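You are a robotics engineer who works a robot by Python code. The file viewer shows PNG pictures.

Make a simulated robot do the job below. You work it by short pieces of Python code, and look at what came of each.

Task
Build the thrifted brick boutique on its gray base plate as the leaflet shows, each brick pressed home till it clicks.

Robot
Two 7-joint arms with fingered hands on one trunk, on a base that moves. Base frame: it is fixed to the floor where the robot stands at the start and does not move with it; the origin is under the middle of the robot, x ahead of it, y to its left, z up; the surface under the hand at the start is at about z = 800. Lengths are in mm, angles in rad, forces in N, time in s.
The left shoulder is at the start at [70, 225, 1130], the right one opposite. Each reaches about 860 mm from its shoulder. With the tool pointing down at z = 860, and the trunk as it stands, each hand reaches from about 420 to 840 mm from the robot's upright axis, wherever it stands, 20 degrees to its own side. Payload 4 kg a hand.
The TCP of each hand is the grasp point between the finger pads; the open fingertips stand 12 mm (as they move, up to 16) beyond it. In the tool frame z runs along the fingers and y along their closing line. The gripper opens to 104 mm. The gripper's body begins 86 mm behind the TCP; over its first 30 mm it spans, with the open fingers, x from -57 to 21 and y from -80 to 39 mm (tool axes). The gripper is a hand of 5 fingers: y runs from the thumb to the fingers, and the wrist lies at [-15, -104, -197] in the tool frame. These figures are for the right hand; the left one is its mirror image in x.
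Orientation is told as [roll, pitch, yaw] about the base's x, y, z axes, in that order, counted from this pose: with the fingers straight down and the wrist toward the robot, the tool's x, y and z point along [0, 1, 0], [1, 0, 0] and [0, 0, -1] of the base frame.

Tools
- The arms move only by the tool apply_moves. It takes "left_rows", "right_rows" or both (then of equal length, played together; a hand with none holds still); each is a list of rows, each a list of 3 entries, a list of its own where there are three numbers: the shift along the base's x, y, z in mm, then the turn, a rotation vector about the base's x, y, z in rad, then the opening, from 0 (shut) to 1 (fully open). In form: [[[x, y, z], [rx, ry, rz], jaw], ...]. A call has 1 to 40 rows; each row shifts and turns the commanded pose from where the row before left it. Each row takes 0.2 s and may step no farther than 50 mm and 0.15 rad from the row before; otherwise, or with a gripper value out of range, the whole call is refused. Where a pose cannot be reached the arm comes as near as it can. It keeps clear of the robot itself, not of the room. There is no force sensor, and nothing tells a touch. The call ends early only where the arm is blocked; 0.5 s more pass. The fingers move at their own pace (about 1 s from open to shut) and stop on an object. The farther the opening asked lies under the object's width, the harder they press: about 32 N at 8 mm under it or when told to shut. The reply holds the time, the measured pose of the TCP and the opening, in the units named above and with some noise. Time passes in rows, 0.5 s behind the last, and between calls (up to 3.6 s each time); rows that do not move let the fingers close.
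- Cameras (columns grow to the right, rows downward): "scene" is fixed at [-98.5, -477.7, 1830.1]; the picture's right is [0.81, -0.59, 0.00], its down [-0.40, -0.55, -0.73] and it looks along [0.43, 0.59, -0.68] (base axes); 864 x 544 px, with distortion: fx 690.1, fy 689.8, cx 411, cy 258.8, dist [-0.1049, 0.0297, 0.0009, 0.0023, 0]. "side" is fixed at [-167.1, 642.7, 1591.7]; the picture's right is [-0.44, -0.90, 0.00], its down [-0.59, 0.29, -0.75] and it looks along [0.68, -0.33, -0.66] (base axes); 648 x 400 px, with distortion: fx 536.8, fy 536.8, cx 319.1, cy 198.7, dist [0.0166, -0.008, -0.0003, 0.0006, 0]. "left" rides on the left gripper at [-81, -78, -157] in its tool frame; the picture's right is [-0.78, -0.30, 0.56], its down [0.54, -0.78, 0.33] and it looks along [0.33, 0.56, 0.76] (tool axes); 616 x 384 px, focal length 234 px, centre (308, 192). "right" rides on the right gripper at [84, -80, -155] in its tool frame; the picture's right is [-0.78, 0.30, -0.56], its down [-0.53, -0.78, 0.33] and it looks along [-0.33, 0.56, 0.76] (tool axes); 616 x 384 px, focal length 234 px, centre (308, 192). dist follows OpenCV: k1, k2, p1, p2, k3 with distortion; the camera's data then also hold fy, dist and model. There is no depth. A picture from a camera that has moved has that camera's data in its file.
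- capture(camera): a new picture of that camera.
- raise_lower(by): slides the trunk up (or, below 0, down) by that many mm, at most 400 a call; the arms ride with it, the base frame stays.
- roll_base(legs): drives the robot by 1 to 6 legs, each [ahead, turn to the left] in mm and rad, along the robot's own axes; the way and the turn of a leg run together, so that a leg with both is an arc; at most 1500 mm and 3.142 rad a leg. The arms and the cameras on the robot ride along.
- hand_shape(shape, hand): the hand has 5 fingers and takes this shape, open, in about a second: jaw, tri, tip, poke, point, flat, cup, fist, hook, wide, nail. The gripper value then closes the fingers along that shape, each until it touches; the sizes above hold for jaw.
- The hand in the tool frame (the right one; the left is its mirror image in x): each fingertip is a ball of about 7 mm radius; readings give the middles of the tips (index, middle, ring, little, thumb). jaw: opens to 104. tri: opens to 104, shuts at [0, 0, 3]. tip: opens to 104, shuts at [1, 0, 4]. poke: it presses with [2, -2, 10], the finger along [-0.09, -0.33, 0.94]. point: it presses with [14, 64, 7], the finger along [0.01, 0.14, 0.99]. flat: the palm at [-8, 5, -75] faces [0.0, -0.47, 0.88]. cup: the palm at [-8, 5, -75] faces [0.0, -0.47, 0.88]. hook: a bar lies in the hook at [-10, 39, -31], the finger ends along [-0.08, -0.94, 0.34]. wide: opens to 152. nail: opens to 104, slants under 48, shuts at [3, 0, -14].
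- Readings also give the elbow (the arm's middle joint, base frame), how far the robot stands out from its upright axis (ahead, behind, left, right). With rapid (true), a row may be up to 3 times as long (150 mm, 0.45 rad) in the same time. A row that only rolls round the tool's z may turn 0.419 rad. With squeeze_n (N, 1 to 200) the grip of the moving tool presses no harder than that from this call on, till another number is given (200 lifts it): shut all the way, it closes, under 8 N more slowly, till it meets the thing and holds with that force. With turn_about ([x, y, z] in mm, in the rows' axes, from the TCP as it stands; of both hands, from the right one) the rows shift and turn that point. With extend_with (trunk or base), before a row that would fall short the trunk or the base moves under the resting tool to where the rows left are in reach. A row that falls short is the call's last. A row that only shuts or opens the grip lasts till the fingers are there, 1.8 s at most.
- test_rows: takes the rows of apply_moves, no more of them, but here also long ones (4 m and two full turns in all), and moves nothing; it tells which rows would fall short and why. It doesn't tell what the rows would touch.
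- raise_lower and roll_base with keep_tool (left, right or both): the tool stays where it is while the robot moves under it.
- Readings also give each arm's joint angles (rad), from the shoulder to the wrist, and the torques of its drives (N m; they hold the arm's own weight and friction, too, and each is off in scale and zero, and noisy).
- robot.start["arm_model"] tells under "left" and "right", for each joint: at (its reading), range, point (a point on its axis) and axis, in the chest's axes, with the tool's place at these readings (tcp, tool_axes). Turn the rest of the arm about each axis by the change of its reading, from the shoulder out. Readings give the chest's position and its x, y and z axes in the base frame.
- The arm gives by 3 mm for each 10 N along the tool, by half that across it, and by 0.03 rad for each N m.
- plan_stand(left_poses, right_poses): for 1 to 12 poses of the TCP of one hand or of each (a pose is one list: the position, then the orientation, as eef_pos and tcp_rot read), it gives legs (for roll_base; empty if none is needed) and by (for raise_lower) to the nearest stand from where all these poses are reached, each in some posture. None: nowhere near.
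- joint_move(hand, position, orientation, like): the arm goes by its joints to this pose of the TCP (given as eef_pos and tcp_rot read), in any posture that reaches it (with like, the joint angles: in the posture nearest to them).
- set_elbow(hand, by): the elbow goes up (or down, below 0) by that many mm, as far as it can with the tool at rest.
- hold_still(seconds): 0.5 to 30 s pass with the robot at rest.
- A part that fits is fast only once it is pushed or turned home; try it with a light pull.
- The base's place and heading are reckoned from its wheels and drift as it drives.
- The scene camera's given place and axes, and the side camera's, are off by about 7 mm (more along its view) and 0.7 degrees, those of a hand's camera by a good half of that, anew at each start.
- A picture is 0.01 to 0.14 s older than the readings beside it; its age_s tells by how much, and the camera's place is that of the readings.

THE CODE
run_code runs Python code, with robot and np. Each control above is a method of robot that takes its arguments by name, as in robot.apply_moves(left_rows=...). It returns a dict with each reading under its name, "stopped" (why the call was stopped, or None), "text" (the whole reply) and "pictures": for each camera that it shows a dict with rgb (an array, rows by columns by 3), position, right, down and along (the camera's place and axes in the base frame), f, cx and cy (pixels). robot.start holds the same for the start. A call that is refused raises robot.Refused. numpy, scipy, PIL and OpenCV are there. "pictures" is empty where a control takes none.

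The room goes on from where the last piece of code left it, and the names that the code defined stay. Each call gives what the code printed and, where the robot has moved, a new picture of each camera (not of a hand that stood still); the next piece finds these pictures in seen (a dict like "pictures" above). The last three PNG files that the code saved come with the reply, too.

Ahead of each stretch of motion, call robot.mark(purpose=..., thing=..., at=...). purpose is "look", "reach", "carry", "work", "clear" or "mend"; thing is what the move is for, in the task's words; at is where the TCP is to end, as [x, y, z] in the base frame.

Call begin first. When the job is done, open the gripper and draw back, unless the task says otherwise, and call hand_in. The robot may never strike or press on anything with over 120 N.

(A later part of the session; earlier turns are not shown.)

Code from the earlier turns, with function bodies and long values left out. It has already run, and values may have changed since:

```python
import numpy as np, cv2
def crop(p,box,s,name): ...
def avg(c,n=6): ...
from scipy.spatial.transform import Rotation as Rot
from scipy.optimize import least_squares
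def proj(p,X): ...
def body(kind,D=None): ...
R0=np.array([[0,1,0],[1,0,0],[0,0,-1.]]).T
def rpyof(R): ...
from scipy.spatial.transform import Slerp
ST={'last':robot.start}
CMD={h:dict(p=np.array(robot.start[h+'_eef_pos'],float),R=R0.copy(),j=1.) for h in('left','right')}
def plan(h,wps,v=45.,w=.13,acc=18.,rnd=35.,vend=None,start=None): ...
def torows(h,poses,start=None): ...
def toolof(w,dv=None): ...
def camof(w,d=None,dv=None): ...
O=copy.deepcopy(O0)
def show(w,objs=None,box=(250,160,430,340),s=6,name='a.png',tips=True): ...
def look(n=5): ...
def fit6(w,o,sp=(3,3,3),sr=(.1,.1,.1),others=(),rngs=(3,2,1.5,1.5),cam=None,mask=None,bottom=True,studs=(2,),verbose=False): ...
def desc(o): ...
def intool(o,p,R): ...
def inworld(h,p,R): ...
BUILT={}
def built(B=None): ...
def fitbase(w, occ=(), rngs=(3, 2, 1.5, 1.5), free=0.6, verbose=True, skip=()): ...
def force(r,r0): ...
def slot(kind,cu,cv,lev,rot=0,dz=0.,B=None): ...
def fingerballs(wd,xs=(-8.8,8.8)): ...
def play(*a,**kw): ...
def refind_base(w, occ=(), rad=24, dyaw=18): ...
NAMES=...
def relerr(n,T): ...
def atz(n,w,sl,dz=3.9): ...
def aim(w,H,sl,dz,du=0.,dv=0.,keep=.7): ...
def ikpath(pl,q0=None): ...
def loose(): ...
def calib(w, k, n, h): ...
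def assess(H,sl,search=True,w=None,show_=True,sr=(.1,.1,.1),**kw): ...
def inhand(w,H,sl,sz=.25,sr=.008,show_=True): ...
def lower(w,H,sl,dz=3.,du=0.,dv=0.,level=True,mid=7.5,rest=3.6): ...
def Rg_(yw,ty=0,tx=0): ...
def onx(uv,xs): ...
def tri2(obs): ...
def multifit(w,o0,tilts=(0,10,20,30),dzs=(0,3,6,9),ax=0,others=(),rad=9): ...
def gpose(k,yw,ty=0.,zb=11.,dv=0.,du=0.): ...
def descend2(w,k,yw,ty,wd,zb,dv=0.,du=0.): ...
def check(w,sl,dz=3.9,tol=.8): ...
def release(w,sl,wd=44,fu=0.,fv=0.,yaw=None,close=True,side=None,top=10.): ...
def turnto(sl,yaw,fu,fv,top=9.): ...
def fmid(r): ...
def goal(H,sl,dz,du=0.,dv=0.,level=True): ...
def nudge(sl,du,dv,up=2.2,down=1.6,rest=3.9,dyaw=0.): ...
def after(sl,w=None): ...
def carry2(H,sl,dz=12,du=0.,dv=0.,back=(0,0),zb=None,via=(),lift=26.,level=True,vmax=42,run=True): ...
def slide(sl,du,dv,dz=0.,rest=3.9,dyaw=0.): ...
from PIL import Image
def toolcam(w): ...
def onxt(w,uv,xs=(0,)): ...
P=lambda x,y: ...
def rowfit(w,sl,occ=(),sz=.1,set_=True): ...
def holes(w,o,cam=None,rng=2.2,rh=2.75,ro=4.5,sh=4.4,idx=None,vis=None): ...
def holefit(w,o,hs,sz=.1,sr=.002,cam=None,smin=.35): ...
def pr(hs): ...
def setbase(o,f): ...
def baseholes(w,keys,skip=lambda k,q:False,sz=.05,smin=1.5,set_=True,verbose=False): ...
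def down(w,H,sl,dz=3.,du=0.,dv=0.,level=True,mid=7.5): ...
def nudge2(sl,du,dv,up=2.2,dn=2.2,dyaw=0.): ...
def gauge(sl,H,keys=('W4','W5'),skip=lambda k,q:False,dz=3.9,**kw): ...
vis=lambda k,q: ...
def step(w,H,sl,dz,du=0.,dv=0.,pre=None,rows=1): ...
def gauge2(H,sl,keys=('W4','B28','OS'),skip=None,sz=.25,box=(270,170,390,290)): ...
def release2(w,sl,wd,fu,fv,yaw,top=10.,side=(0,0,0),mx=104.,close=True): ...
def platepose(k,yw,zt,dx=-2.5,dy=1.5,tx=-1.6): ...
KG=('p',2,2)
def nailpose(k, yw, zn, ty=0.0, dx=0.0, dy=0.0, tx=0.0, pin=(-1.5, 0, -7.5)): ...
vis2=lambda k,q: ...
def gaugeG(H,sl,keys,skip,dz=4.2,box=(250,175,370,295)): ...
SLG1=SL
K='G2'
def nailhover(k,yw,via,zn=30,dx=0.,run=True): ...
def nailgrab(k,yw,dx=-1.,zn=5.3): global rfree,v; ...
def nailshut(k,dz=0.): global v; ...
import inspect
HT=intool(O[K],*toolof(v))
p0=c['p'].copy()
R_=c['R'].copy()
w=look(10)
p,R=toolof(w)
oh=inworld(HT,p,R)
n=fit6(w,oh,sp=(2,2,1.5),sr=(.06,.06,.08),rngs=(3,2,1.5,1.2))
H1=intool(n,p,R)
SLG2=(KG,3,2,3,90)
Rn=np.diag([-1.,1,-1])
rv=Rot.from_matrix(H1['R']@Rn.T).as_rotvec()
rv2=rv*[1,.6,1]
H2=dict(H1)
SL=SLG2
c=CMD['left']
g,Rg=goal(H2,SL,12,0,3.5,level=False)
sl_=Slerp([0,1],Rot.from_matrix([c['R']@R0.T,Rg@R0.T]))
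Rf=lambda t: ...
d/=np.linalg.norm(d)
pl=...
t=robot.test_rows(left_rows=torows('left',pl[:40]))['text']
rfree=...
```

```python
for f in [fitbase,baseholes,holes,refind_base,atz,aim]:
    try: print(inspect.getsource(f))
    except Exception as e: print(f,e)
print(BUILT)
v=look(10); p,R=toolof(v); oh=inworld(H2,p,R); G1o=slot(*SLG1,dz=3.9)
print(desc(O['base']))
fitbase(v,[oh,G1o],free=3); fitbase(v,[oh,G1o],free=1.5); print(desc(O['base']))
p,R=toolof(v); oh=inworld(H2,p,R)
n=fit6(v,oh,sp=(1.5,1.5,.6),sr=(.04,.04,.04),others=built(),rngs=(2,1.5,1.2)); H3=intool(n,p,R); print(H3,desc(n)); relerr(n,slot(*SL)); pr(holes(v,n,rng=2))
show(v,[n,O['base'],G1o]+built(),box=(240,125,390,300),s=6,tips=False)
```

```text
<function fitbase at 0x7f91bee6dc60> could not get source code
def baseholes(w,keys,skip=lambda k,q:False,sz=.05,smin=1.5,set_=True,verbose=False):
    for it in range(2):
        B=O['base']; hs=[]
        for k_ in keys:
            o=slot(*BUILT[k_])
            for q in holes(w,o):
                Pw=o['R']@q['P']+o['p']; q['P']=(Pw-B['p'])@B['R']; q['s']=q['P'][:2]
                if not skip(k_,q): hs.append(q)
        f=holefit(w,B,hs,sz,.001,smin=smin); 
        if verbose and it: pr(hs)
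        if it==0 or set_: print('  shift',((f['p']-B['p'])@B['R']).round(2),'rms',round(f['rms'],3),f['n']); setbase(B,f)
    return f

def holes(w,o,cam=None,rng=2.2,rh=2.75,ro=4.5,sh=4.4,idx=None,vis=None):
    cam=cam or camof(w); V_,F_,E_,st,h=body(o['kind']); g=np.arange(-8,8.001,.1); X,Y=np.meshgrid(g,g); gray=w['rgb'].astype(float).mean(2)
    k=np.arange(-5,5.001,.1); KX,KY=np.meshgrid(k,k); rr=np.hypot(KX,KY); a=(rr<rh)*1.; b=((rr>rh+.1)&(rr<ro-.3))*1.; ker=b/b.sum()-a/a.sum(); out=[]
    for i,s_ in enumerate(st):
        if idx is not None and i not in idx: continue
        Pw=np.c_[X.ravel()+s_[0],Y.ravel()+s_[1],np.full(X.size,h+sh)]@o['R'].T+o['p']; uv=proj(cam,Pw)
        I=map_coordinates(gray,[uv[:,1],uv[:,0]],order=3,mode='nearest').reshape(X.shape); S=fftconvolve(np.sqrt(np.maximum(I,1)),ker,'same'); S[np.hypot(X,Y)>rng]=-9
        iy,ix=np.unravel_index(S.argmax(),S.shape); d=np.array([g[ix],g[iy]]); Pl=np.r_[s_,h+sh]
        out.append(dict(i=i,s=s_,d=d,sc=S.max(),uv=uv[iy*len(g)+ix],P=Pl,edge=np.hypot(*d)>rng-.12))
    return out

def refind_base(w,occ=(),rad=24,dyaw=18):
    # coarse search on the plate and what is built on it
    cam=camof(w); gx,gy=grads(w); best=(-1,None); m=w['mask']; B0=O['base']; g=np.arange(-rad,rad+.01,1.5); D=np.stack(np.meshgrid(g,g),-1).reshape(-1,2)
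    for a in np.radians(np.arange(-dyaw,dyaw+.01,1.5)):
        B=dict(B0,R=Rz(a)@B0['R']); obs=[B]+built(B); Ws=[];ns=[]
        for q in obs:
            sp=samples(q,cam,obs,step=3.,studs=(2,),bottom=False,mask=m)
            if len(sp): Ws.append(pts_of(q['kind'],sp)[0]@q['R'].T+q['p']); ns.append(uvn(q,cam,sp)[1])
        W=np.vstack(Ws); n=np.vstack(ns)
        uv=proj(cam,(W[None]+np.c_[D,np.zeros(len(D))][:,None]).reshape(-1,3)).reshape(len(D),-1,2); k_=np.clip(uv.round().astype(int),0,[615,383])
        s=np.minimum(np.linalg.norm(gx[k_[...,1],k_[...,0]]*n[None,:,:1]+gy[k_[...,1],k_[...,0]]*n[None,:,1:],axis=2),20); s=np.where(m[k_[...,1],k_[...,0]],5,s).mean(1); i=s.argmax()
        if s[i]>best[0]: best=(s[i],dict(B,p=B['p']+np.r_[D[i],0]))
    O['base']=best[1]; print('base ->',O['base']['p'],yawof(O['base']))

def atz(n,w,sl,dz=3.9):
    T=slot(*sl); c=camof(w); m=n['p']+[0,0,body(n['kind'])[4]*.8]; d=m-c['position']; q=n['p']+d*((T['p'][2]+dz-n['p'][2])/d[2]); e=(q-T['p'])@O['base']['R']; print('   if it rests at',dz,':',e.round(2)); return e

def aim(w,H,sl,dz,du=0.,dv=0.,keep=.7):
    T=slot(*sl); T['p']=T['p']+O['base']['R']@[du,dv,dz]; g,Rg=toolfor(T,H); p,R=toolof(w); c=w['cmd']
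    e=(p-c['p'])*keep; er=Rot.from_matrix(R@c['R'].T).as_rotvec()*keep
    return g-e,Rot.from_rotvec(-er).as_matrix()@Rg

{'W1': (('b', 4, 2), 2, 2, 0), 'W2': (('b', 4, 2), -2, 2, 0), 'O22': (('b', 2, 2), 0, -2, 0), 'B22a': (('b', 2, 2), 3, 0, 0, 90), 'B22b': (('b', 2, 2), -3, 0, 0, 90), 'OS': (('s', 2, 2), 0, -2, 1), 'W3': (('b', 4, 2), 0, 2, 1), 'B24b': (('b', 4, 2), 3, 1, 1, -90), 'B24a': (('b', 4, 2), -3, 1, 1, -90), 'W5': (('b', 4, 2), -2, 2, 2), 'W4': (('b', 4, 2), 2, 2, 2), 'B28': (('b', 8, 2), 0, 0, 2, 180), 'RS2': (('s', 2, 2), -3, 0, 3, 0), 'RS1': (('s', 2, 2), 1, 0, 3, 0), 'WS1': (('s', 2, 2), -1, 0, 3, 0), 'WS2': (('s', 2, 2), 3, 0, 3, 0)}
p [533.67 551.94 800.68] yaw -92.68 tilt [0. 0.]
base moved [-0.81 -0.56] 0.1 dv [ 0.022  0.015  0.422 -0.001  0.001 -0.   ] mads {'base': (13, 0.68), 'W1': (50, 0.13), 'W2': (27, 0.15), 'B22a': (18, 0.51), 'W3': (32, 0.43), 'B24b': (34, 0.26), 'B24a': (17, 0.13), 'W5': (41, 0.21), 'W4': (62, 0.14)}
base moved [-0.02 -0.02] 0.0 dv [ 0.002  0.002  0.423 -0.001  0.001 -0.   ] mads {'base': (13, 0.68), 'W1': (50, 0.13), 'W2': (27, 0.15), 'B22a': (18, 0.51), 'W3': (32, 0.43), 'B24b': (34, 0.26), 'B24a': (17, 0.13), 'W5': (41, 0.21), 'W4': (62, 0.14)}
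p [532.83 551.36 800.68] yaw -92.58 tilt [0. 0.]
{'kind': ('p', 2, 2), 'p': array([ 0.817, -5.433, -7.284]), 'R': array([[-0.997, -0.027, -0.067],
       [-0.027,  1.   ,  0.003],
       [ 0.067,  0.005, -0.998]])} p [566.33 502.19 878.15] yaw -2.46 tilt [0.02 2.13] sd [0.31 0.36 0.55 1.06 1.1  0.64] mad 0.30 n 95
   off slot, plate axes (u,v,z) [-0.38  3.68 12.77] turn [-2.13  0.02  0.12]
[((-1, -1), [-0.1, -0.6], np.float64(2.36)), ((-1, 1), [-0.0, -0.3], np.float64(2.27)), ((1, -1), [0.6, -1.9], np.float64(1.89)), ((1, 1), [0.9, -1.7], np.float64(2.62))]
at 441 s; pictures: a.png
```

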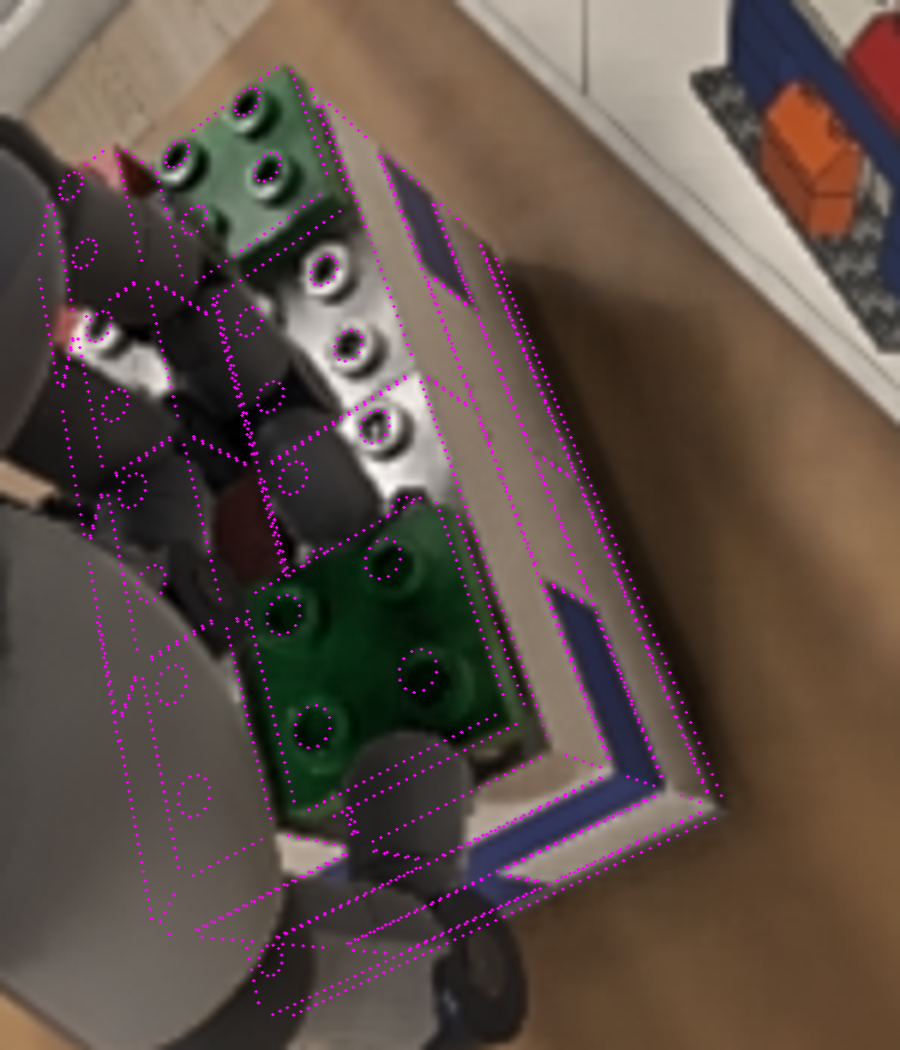

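```python
res_=[]
for ty_ in (-25,-15,-8,0,8,15,25):
    Hh=dict(H1); Hh['R']=Rot.from_rotvec([0,np.radians(ty_),np.radians(1.5)]).as_matrix()@Rn; 
    piv=np.array([-1.5,-5.4,-10.5]); Hh['p']=piv+Rot.from_rotvec([0,np.radians(ty_),0]).as_matrix()@(H1['p']-piv)
    oh=inworld(Hh,p,R); n=fit6(v,oh,sp=(2,2,2),sr=(.12,.12,.08),others=built(),rngs=(3,2,1.5,1.2)); h=intool(n,p,R)
    print(ty_,h['p'].round(2),np.degrees(Rot.from_matrix(h['R']@Rn.T).as_rotvec()).round(1),desc(n)); pr(holes(v,n,rng=2.5)); res_.append(n)
im=v['rgb'][195:280,270:345].astype(float); im=np.clip((im/255)**.6*255*1.2,0,255).astype(np.uint8)
Image.fromarray(im).resize((75*12,85*12),Image.BICUBIC).save('b.png')
```

```text
-25 [-1.37 -4.63 -7.42] [ -9.  -23.2   6.5] p [568.52 502.95 878.36] yaw -9.89 tilt [ 11.25 -24.08] sd [1.09 0.66 0.78 1.14 1.28 1.12] mad 0.33 n 99
[((-1, -1), [-1.9, 1.6], np.float64(1.42)), ((-1, 1), [-1.3, 1.6], np.float64(1.76)), ((1, -1), [-1.6, -1.9], np.float64(0.7)), ((1, 1), [-0.8, -0.0], np.float64(0.44))]
-15 [-0.36 -4.41 -6.93] [ -2.  -16.4   6.4] p [567.53 503.2  877.83] yaw -7.95 tilt [  3.43 -17.94] sd [0.9  0.63 0.91 1.15 0.93 1.02] mad 0.17 n 95
[((-1, -1), [-0.9, 0.1], np.float64(2.15)), ((-1, 1), [-1.0, 0.3], np.float64(1.91)), ((1, -1), [2.3, -0.9], np.float64(0.21)), ((1, 1), [0.9, 2.3], np.float64(0.41))]
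-8 [ 1.1  -5.08 -6.75] [0.3 4.1 1.5] p [566.07 502.55 877.61] yaw -2.45 tilt [-0.04  2.46] sd [0.74 0.74 1.15 1.23 1.24 0.76] mad 0.31 n 96
[((-1, -1), [-0.2, -0.7], np.float64(2.37)), ((-1, 1), [-0.0, -0.4], np.float64(2.28)), ((1, -1), [0.6, -2.1], np.float64(1.9)), ((1, 1), [0.8, -1.7], np.float64(2.62))]
0 [-2.14 -5.22 -7.69] [-3.  -6.7  4.4] p [569.28 502.36 878.64] yaw -5.57 tilt [ 3.66 -8.22] sd [0.53 0.57 0.97 1.09 0.88 0.62] mad 0.19 n 112
[((-1, -1), [-2.3, 0.1], np.float64(2.29)), ((-1, 1), [-2.1, -0.0], np.float64(2.11)), ((1, -1), [0.8, -1.9], np.float64(1.83)), ((1, 1), [0.8, -2.2], np.float64(2.47))]
8 [-0.9  -4.92 -5.47] [-5.7 -5.4  7. ] p [568.1  502.68 876.39] yaw -8.26 tilt [ 6.51 -6.66] sd [0.42 0.61 1.04 1.05 0.94 0.57] mad 0.22 n 113
[((-1, -1), [-2.3, 0.8], np.float64(2.31)), ((-1, 1), [-2.4, 0.6], np.float64(2.15)), ((1, -1), [0.7, -0.1], np.float64(1.84)), ((1, 1), [0.4, -0.5], np.float64(2.52))]
15 [-0.62 -6.67 -8.46] [-1.7  9.3  2.9] p [567.71 500.93 879.36] yaw -3.61 tilt [1.82 7.63] sd [0.24 0.66 1.19 1.21 1.13 0.48] mad 0.12 n 105
[((-1, -1), [-1.2, -0.1], np.float64(2.34)), ((-1, 1), [-1.3, -0.3], np.float64(2.28)), ((1, -1), [-1.3, -0.4], np.float64(1.93)), ((1, 1), [-1.3, -0.4], np.float64(2.67))]
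25 [-0.33 -5.97 -8.85] [-2.2 23.5  2.5] p [567.42 501.62 879.75] yaw -2.95 tilt [ 2.11 21.84] sd [0.11 0.62 1.16 1.26 1.14 0.42] mad 0.06 n 108
[((-1, -1), [-2.1, -1.3], np.float64(1.78)), ((-1, 1), [-1.9, -1.6], np.float64(1.45)), ((1, -1), [-2.4, -0.6], np.float64(1.38)), ((1, 1), [-2.4, -0.3], np.float64(1.46))]
at 441 s; pictures: b.png
```

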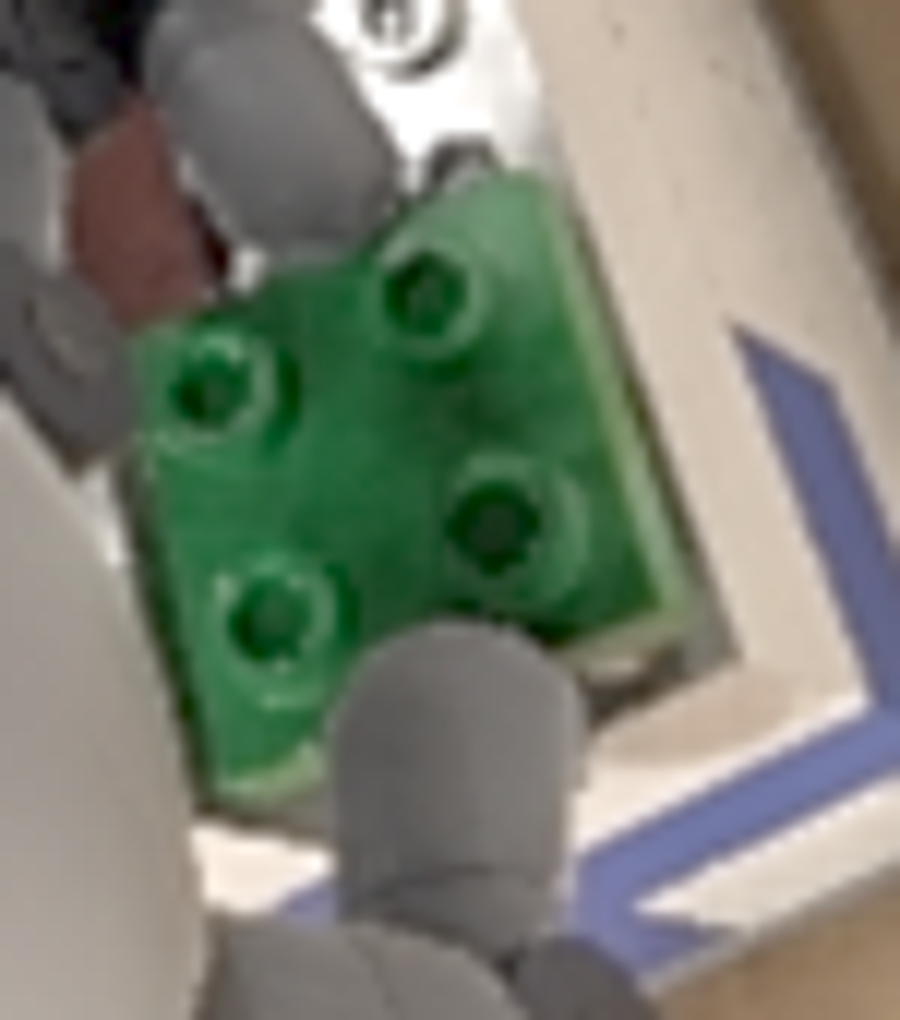

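```python
V_,F_,E_,st,hh=body(KG); print(V_,st,hh)
cam=camof(v); p,R=toolof(v)
px=lambda x,y:[270+(x+.5)/12-.5,195+(y+.5)/12-.5]
oh=inworld(H1,p,R)
print(proj(cam,np.c_[st,np.full(4,hh+4.4)]@oh['R'].T+oh['p']).round(1)); print(proj(cam,V_@oh['R'].T+oh['p']).round(1))
hs=holes(v,oh,rng=3); print([q['uv'].round(2) for q in hs])
Pl=np.array([q['P'] for q in hs]); uvh=np.array([q['uv'] for q in hs])
for ty_ in (0,5,10,15,20,25,30):
    def mk_(x):
        Hh=dict(H1,p=H1['p']+x[:3],R=Rot.from_rotvec([x[3],np.radians(ty_),x[4]]).as_matrix()@Rn); return inworld(Hh,p,R)
    def f(x): n=mk_(x); return np.r_[(proj(cam,Pl@n['R'].T+n['p'])-uvh).ravel()/.2,x[3]/.04,x[:3]/[3,1,3]]
    s=least_squares(f,np.zeros(5)); n=mk_(s.x); print(ty_,round(2*s.cost,2),s.x[:3].round(2),np.degrees(s.x[3:]).round(1)); 
    n2=fit6(v,n,sp=(1,1,1),sr=(.02,.02,.03),others=built(),rngs=(1.5,1.2)); print('    ',desc(n2)); pr(holes(v,n2,rng=2.5))
    if ty_==15: nb=n
show(v,[nb],box=(270,195,345,280),s=12,tips=False)
```

```text
[[-15.764 -15.764   0.   ]
 [-15.764  15.764   0.   ]
 [-15.764  15.764   5.747]
 [-15.764 -15.764   5.747]
 [ 15.764 -15.764   0.   ]
 [ 15.764  15.764   0.   ]
 [ 15.764  15.764   5.747]
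 [ 15.764 -15.764   5.747]] [[-8.002 -8.002]
 [-8.002  8.002]
 [ 8.002 -8.002]
 [ 8.002  8.002]] 5.746914328908981
[[291.7 245.6]
 [286.8 227. ]
 [309.  236.2]
 [303.1 217.6]]
[[293.7 261.4]
 [284.6 226. ]
 [280.5 224.3]
 [289.4 260.4]
 [327.6 243.9]
 [315.  208.3]
 [311.4 206.1]
 [324.  242.5]]
[array([291.62, 246.35]), array([286.89, 227.33]), array([310.7 , 238.36]), array([304.83, 218.96])]
0 79.95 [-2.31 -1.89 -2.46] [-3.6  5.8]
     p [568.65 500.41 880.52] yaw -7.02 tilt [ 3.74 -1.98] sd [0.39 0.31 0.66 0.75 0.86 0.49] mad 0.28 n 99
[((-1, -1), [-0.4, 0.4], np.float64(2.34)), ((-1, 1), [-0.9, -0.0], np.float64(2.19)), ((1, -1), [0.9, -0.2], np.float64(1.9)), ((1, 1), [0.4, -0.6], np.float64(2.6))]
5 22.15 [-0.65 -1.29 -1.12] [-2.6  4.6]
     p [566.58 501.26 878.78] yaw -6.09 tilt [2.13 3.95] sd [0.31 0.34 0.68 0.74 0.87 0.48] mad 0.20 n 100
[((-1, -1), [0.2, -0.0], np.float64(2.36)), ((-1, 1), [-0.4, -0.2], np.float64(2.27)), ((1, -1), [0.7, -0.1], np.float64(1.92)), ((1, 1), [0.1, -0.2], np.float64(2.66))]
10 2.76 [ 0.91 -0.73 -0.01] [-1.9  3.4]
     p [565.49 501.76 878.  ] yaw -4.64 tilt [1.88 7.87] sd [0.23 0.35 0.7  0.74 0.78 0.44] mad 0.16 n 99
[((-1, -1), [0.2, -0.2], np.float64(2.36)), ((-1, 1), [-0.1, -0.2], np.float64(2.3)), ((1, -1), [0.3, -0.2], np.float64(1.93)), ((1, 1), [0.1, -0.1], np.float64(2.68))]
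15 11.04 [ 2.37 -0.2   0.88] [-1.7  2.3]
     p [564.5  502.22 877.38] yaw -3.91 tilt [ 1.83 11.98] sd [0.21 0.37 0.75 0.76 0.9  0.51] mad 0.32 n 100
[((-1, -1), [0.2, -0.4], np.float64(2.35)), ((-1, 1), [0.1, -0.4], np.float64(2.32)), ((1, -1), [-0.0, -0.2], np.float64(1.94)), ((1, 1), [-0.1, 0.1], np.float64(2.69))]
20 38.4 [3.71 0.33 1.53] [-2.   1.3]
     p [562.98 502.87 876.85] yaw -2.69 tilt [ 1.98 18.13] sd [0.15 0.38 0.79 0.82 0.84 0.51] mad 0.34 n 95
[((-1, -1), [0.3, -0.8], np.float64(2.32)), ((-1, 1), [0.4, -0.7], np.float64(2.33)), ((1, -1), [-0.2, -0.2], np.float64(1.94)), ((1, 1), [-0.0, 0.3], np.float64(2.7))]
25 77.96 [4.93 0.86 1.94] [-3.   0.4]
     p [562.05 503.39 876.21] yaw -1.29 tilt [ 2.74 22.12] sd [0.14 0.37 0.79 0.83 0.88 0.61] mad 0.38 n 97
[((-1, -1), [-0.0, -0.9], np.float64(2.3)), ((-1, 1), [0.4, -0.8], np.float64(2.33)), ((1, -1), [-0.6, -0.2], np.float64(1.94)), ((1, 1), [-0.1, 0.4], np.float64(2.69))]
30 124.08 [6.02 1.39 2.1 ] [-4.6 -0.3]
     p [560.86 503.8  875.84] yaw 2.28 tilt [ 5.97 27.46] sd [0.21 0.35 0.8  0.86 1.08 0.68] mad 0.34 n 73
[((-1, -1), [-0.5, -0.4], np.float64(2.27)), ((-1, 1), [0.7, -0.4], np.float64(2.3)), ((1, -1), [-1.0, -0.0], np.float64(1.92)), ((1, 1), [0.3, 0.6], np.float64(2.68))]
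at 441 s; pictures: a.png
```

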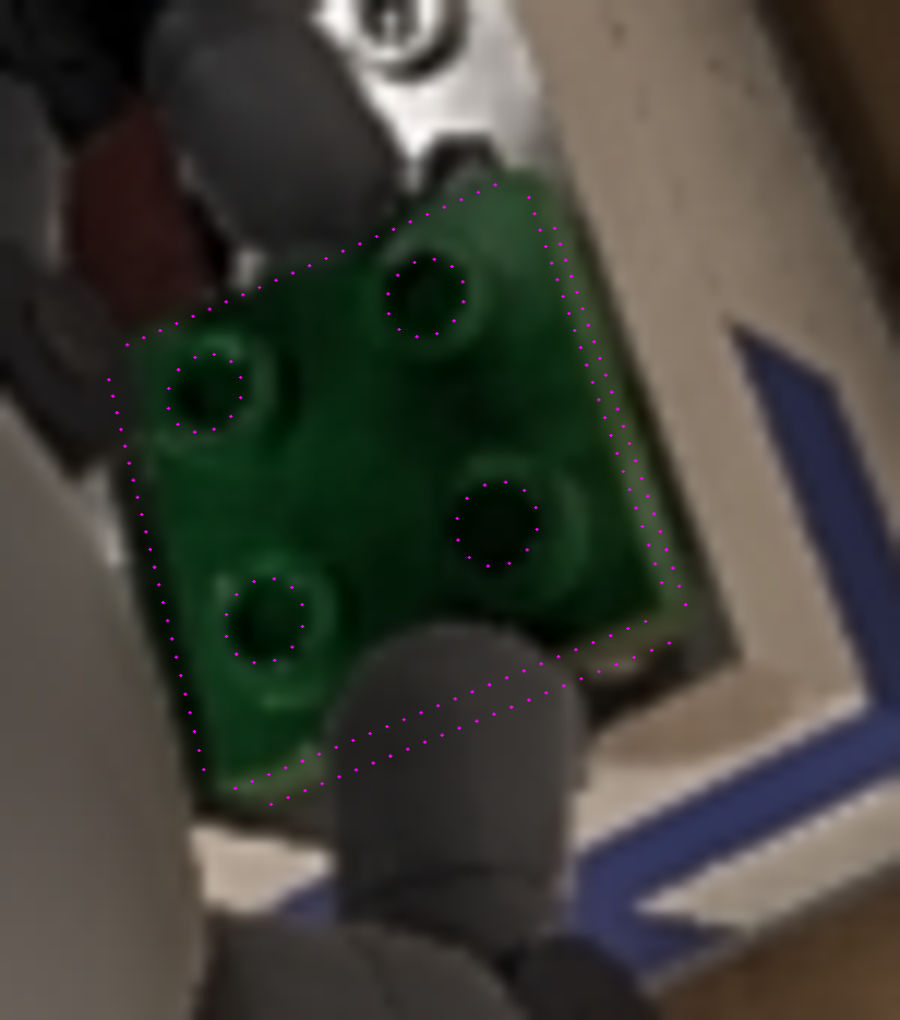

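```python
baseholes(v,['W4','W5'],skip=lambda k,q:not(q['s'][1]>32 and -30<q['s'][0]<14),verbose=True,set_=False)
print(desc(O['base']))
fitbase(v,[nb,G1o],free=1.5); p,R=toolof(v); cam=camof(v)
def mk_(x):
    Hh=dict(H1,p=H1['p']+x[:3],R=Rot.from_rotvec([x[3],x[5],x[4]]).as_matrix()@Rn); return inworld(Hh,p,R)
def f(x): n=mk_(x); return np.r_[(proj(cam,Pl@n['R'].T+n['p'])-uvh).ravel()/.2,x[3]/.025,x[:3]/[2,.7,1.5]]
s=least_squares(f,np.zeros(6)); n=mk_(s.x); n=fit6(v,n,sp=(1,.6,1),sr=(.012,.02,.03),others=built(),rngs=(1.5,1.2)); H3=intool(n,p,R); print(H3['p'],np.degrees(Rot.from_matrix(H3['R']@Rn.T).as_rotvec())); relerr(n,slot(*SL))
rv3=Rot.from_matrix(H3['R']@Rn.T).as_rotvec(); H4=dict(H3,R=Rot.from_rotvec(rv3*[.4,.75,.9]).as_matrix()@Rn)
g,Rg=aim(v,H4,SL,4.2,keep=1.); print(g,np.degrees(rpyof(Rg)),CMD['left']['p'])
```

```text
shift [-0.53  0.   -0.  ] rms 0.05 3
base [532.86 551.89 800.68] -93.04
[((1, 5), [-0.1, -0.0], np.float64(4.32)), ((-3, 5), [0.1, -0.0], np.float64(5.23)), ((-1, 5), [-0.0, 0.1], np.float64(5.24))]
p [532.86 551.89 800.68] yaw -93.04 tilt [0. 0.]
base moved [-0.03 -0.46] 0.45 dv [ 0.003  0.051  0.454 -0.001  0.001 -0.   ] mads {'base': (13, 0.68), 'W1': (50, 0.13), 'W2': (27, 0.15), 'B22a': (18, 0.5), 'W3': (32, 0.44), 'B24b': (34, 0.26), 'B24a': (17, 0.13), 'W5': (41, 0.21), 'W4': (65, 0.16)}
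[ 1.731 -5.906 -7.149] [-1.514 10.006  3.721]
   off slot, plate axes (u,v,z) [ 0.13  2.79 12.64] turn [-8.34  1.71 -2.  ]
[565.285 508.516 861.442] [-7.406  0.986 90.526] [567.529 508.331 869.762]
at 441 s; pictures: none, as the robot has not moved
```

```python
r=down(v,H4,SL,dz=4.0,du=0.15,dv=0.3,level=False,mid=8.)
def fitheld(w,Hs,sp=(2,.7,1.5),srx=.025,sry=.15,rng=2.8):
    p,R=toolof(w); cam=camof(w); oh=inworld(Hs,p,R); hs=[q for q in holes(w,oh,rng=rng) if q['sc']>1.]; Pl=np.array([q['P'] for q in hs]); uvh=np.array([q['uv'] for q in hs])
    def mk_(x): return inworld(dict(Hs,p=Hs['p']+x[:3],R=Rot.from_rotvec(x[3:]).as_matrix()@Hs['R']),p,R)
    def f(x): n=mk_(x); return np.r_[(proj(cam,Pl@n['R'].T+n['p'])-uvh).ravel()/.2,x[3]/srx,x[4]/sry,x[:3]/np.array(sp)]
    s=least_squares(f,np.zeros(6),loss='soft_l1'); n=mk_(s.x); print('holes',len(hs),'cost',round(2*s.cost,1)); return n
v=look(10); p,R=toolof(v); oh=inworld(H3,p,R); fitbase(v,[oh,G1o],free=1.5); fitbase(v,[oh,G1o],free=1.5)
n=fitheld(v,H3); relerr(n,slot(*SL))
n=fit6(v,n,sp=(1,.6,1),sr=(.02,.02,.03),others=built(),rngs=(1.5,1.2)); print(desc(n)); relerr(n,slot(*SL)); atz(n,v,SL,4.2); pr(holes(v,slot(*SL,dz=4.2),rng=2.5))
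show(v,[n,O['base']]+built(),box=(260,175,360,285),s=9,tips=False)
def bright(w,box,s=10,g=.6,name='b.png'):
    im=w['rgb'][box[1]:box[3],box[0]:box[2]].astype(float); im=np.clip((im/255)**g*255*1.15,0,255).astype(np.uint8)
    Image.fromarray(im).resize(((box[2]-box[0])*s,(box[3]-box[1])*s),Image.BICUBIC).save(name)
bright(v,(260,175,360,285),9)
```

```text
t 442.0 stop None | pos [566.2 508.2 864.5] err [ 0.62 -0.15  3.26] fk err [-0.77 -1.37  1.78] rot err [-0.002 -0.004  0.005] w 25.9 chest [-1.1, -1.2, 1289.5]
   q [0.829, 0.904, -1.105, 1.246, 0.559, -1.426, 2.058] tips [[-2.0, 17.0, -12.9], [7.9, -2.3, -57.1], [24.6, -5.7, -63.9], [37.0, -6.3, -68.5], [0.6, -25.0, -15.0]]
force [0.6 0.7 3.7]
base moved [0.23 0.41] -0.1 dv [-0.026 -0.045  0.98  -0.001  0.001  0.   ] mads {'W1': (48, 0.12), 'W2': (27, 0.09), 'B22a': (2, 0.23), 'W3': (32, 0.53), 'B24b': (31, 0.21), 'B24a': (16, 0.17), 'W5': (50, 0.15), 'W4': (66, 0.17), 'RS2': (6, 0.19)}
base moved [0.02 0.05] -0.0 dv [-0.003 -0.005  0.986 -0.001  0.001  0.   ] mads {'W1': (48, 0.12), 'W2': (27, 0.09), 'B22a': (2, 0.23), 'W3': (32, 0.53), 'B24b': (31, 0.21), 'B24a': (16, 0.17), 'W5': (50, 0.15), 'W4': (66, 0.17), 'RS2': (6, 0.19)}
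holes 4 cost 2.5
   off slot, plate axes (u,v,z) [0.06 0.63 6.97] turn [-2.25 -0.05  0.64]
p [563.31 502.52 872.22] yaw -2.74 tilt [0.15 2.09] sd [0.21 0.33 0.64 0.77 0.77 0.48] mad 0.15 n 97
   off slot, plate axes (u,v,z) [-0.11  0.51  6.84] turn [-2.09  0.15 -0.04]
   if it rests at 4.2 : [-1.28 -0.6   4.2 ]
[((-1, -1), [-0.4, 1.1], np.float64(2.01)), ((-1, 1), [-0.6, 1.3], np.float64(2.24)), ((1, -1), [0.2, 1.0], np.float64(2.43)), ((1, 1), [0.1, 1.4], np.float64(2.13))]
at 442 s; pictures: scene, left, side, a.png, b.png
```

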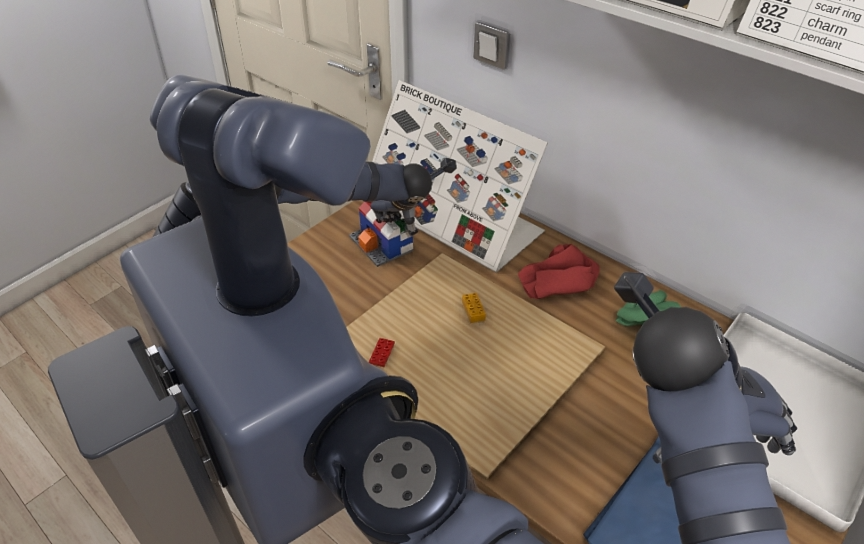

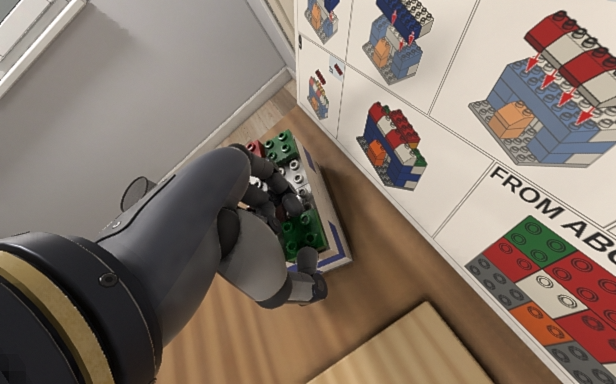

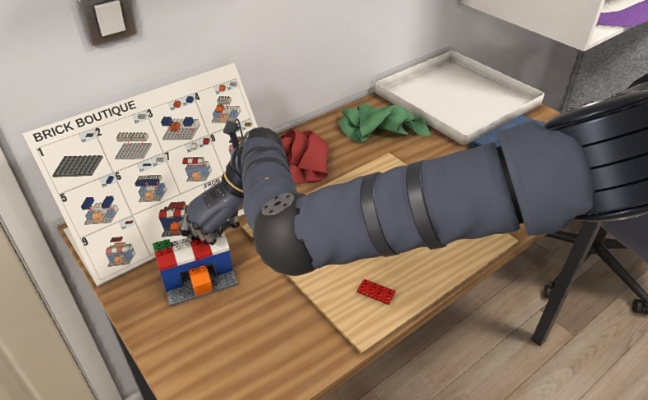

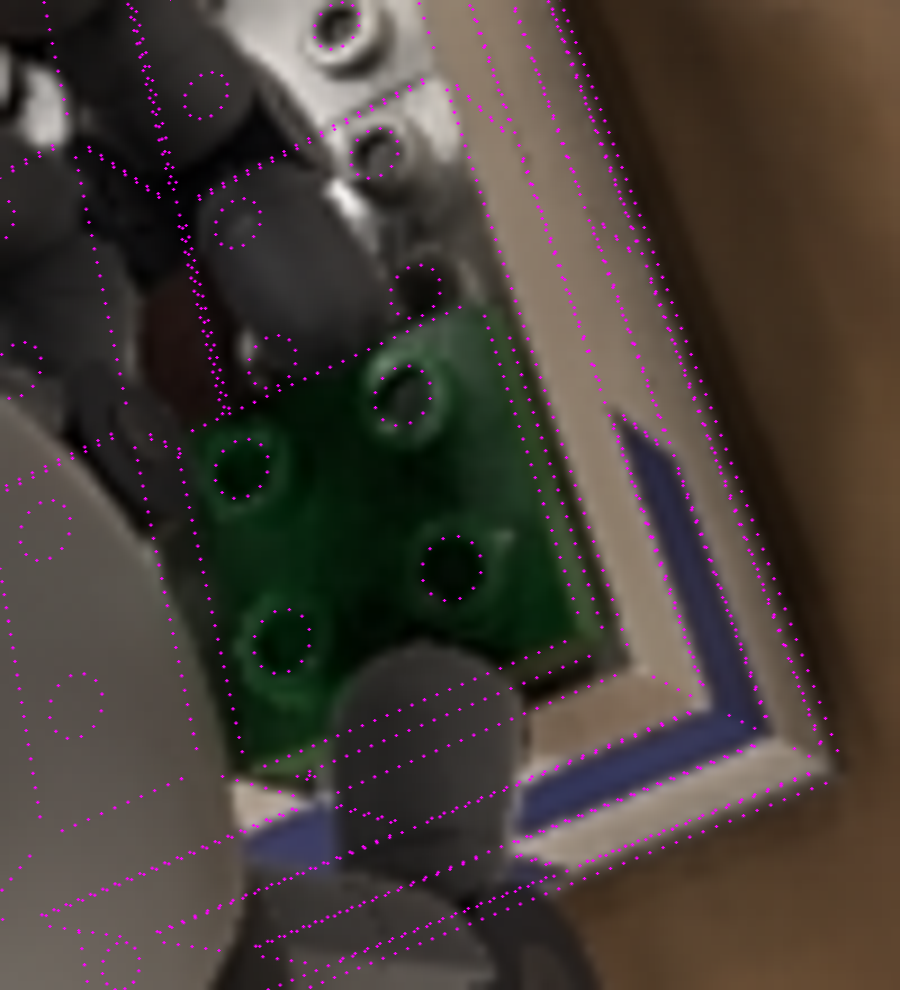

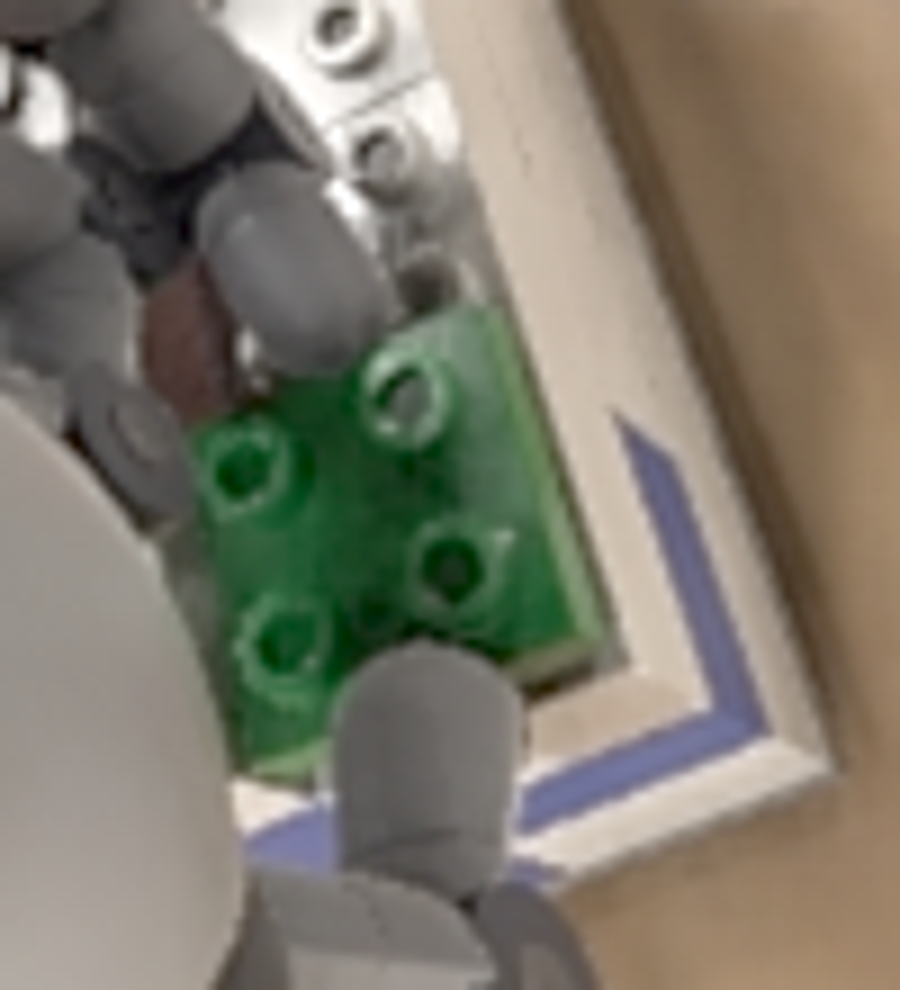

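```python
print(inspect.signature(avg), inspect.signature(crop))
a1=avg('side',12); a2=avg('scene',12)
for a,box,nm in [(a1,(150,190,250,280),'a.png'),(a2,(345,180,435,270),'b.png')]:
    im=a['rgb'] if isinstance(a,dict) else a
    bright({'rgb':im},box,10,.7,nm)
print(ST['last']['left_fingertips'], ST['last']['left_eef_pos'])
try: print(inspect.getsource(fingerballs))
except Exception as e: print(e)
```

```text
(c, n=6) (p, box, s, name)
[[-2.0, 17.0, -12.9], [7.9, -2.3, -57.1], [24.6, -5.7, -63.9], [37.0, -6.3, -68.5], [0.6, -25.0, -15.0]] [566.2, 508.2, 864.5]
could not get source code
at 442 s; pictures: a.png, b.png
```

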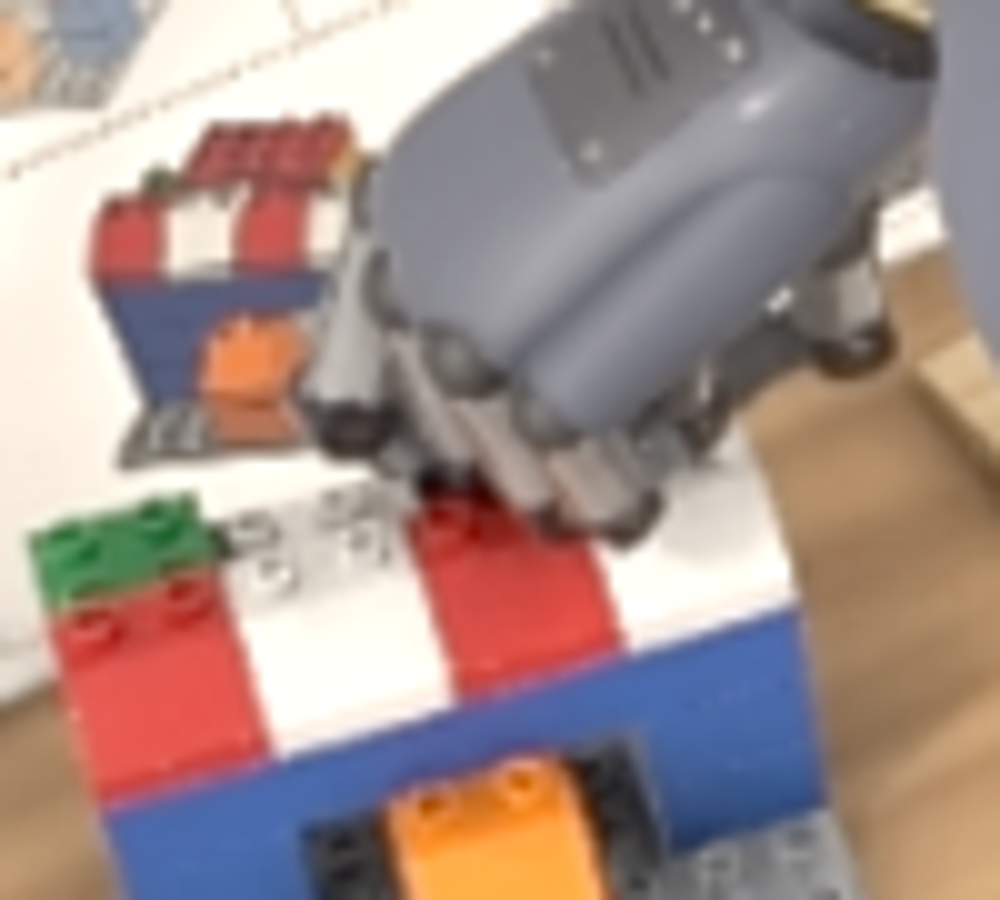

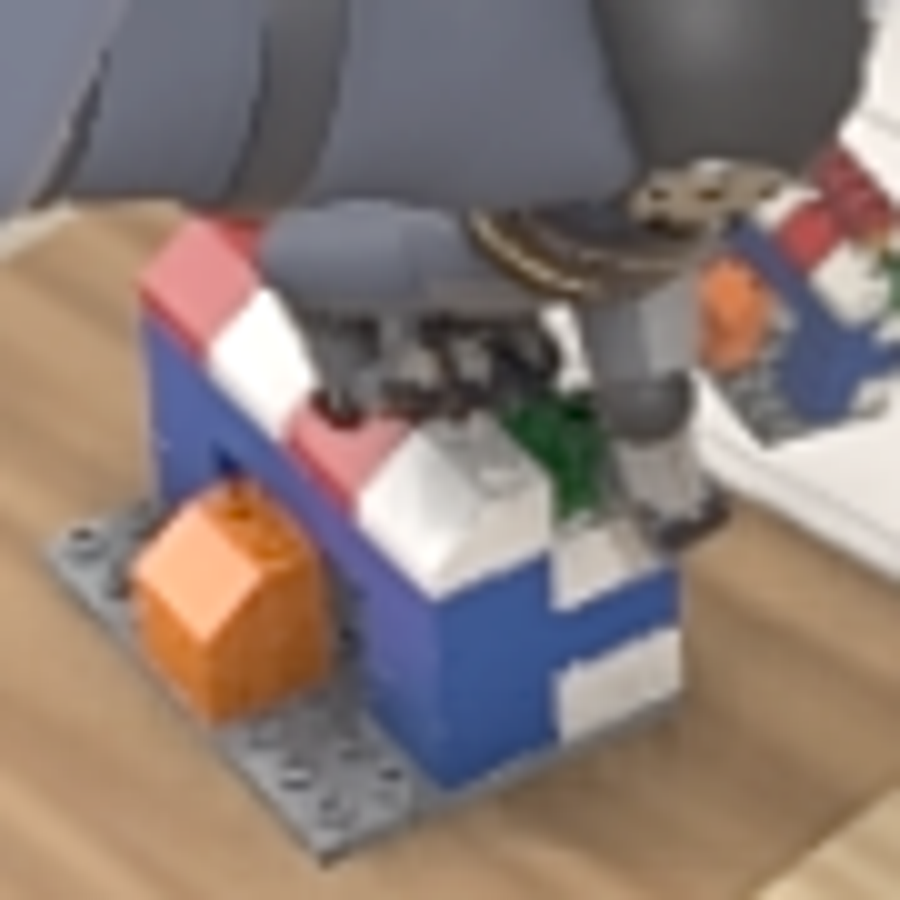

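```python
p,R=toolof(v); print(intool(n,p,R)['p'])
c=CMD['left']; q=c['p']+[0,0,1.]; j=40/104
r=play([(q,c['R'],j),(q,c['R'],j)],squeeze_n=5); print(force(r,rfree).round(1))
v=look(10); G2o=slot(*SL,dz=4.1); fitbase(v,[G2o,G1o],free=1.5); fitbase(v,[G2o,G1o],free=1.5); G2o=slot(*SL,dz=4.1)
n=fit6(v,G2o,sp=(1.5,1.5,.3),sr=(.02,.02,.04),others=built(),rngs=(2,1.5,1.2)); print(desc(n)); relerr(n,slot(*SL)); atz(n,v,SL,4.2); pr(holes(v,slot(*SL,dz=4.2),rng=2.5))
show(v,[G2o,O['base']]+built(),box=(260,175,360,285),s=9,tips=False); bright(v,(260,175,360,285),9)
```

```text
[ 1.684 -5.731 -7.782]
t 442.8 stop None | pos [564.9 507.6 863.8] err [-0.68 -0.75  1.56] fk err [ 0.21 -1.53  0.48] rot err [-0.001  0.     0.005] w 35.2 chest [0.2, -0.3, 1289.6]
   q [0.829, 0.902, -1.105, 1.246, 0.559, -1.429, 2.054] tips [[-2.3, 22.0, -13.4], [7.9, -2.3, -57.1], [24.6, -5.7, -63.9], [37.0, -6.3, -68.5], [0.8, -30.1, -13.9]]
[1.2 0.4 1.2]
base moved [-0.44  0.06] -0.01 dv [ 0.049 -0.007  0.662  0.     0.001 -0.   ] mads {'W1': (45, 0.08), 'W2': (27, 0.13), 'B22a': (1, 0.06), 'W3': (32, 0.44), 'B24b': (29, 0.22), 'B24a': (16, 0.12), 'W5': (50, 0.19), 'W4': (73, 0.17), 'RS2': (7, 0.2)}
base moved [-0.05  0.01] 0.0 dv [ 0.005 -0.001  0.671  0.     0.001 -0.   ] mads {'W1': (45, 0.08), 'W2': (27, 0.13), 'B22a': (1, 0.05), 'W3': (32, 0.44), 'B24b': (29, 0.22), 'B24a': (16, 0.12), 'W5': (50, 0.19), 'W4': (73, 0.17), 'RS2': (7, 0.2)}
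p [562.2  501.92 869.55] yaw -2.73 tilt [ 1.11 -0.29] sd [0.18 0.24 0.29 0.84 0.83 0.51] mad 0.23 n 114
   off slot, plate axes (u,v,z) [ 0.59 -0.07  4.17] turn [ 0.29  1.11 -0.02]
   if it rests at 4.2 : [ 0.6  -0.06  4.2 ]
[((-1, -1), [-0.1, 1.1], np.float64(2.13)), ((-1, 1), [-0.1, 1.1], np.float64(2.67)), ((1, -1), [0.4, 1.4], np.float64(2.83)), ((1, 1), [-0.2, 1.4], np.float64(1.73))]
at 443 s; pictures: scene, left, side, a.png, b.png
```

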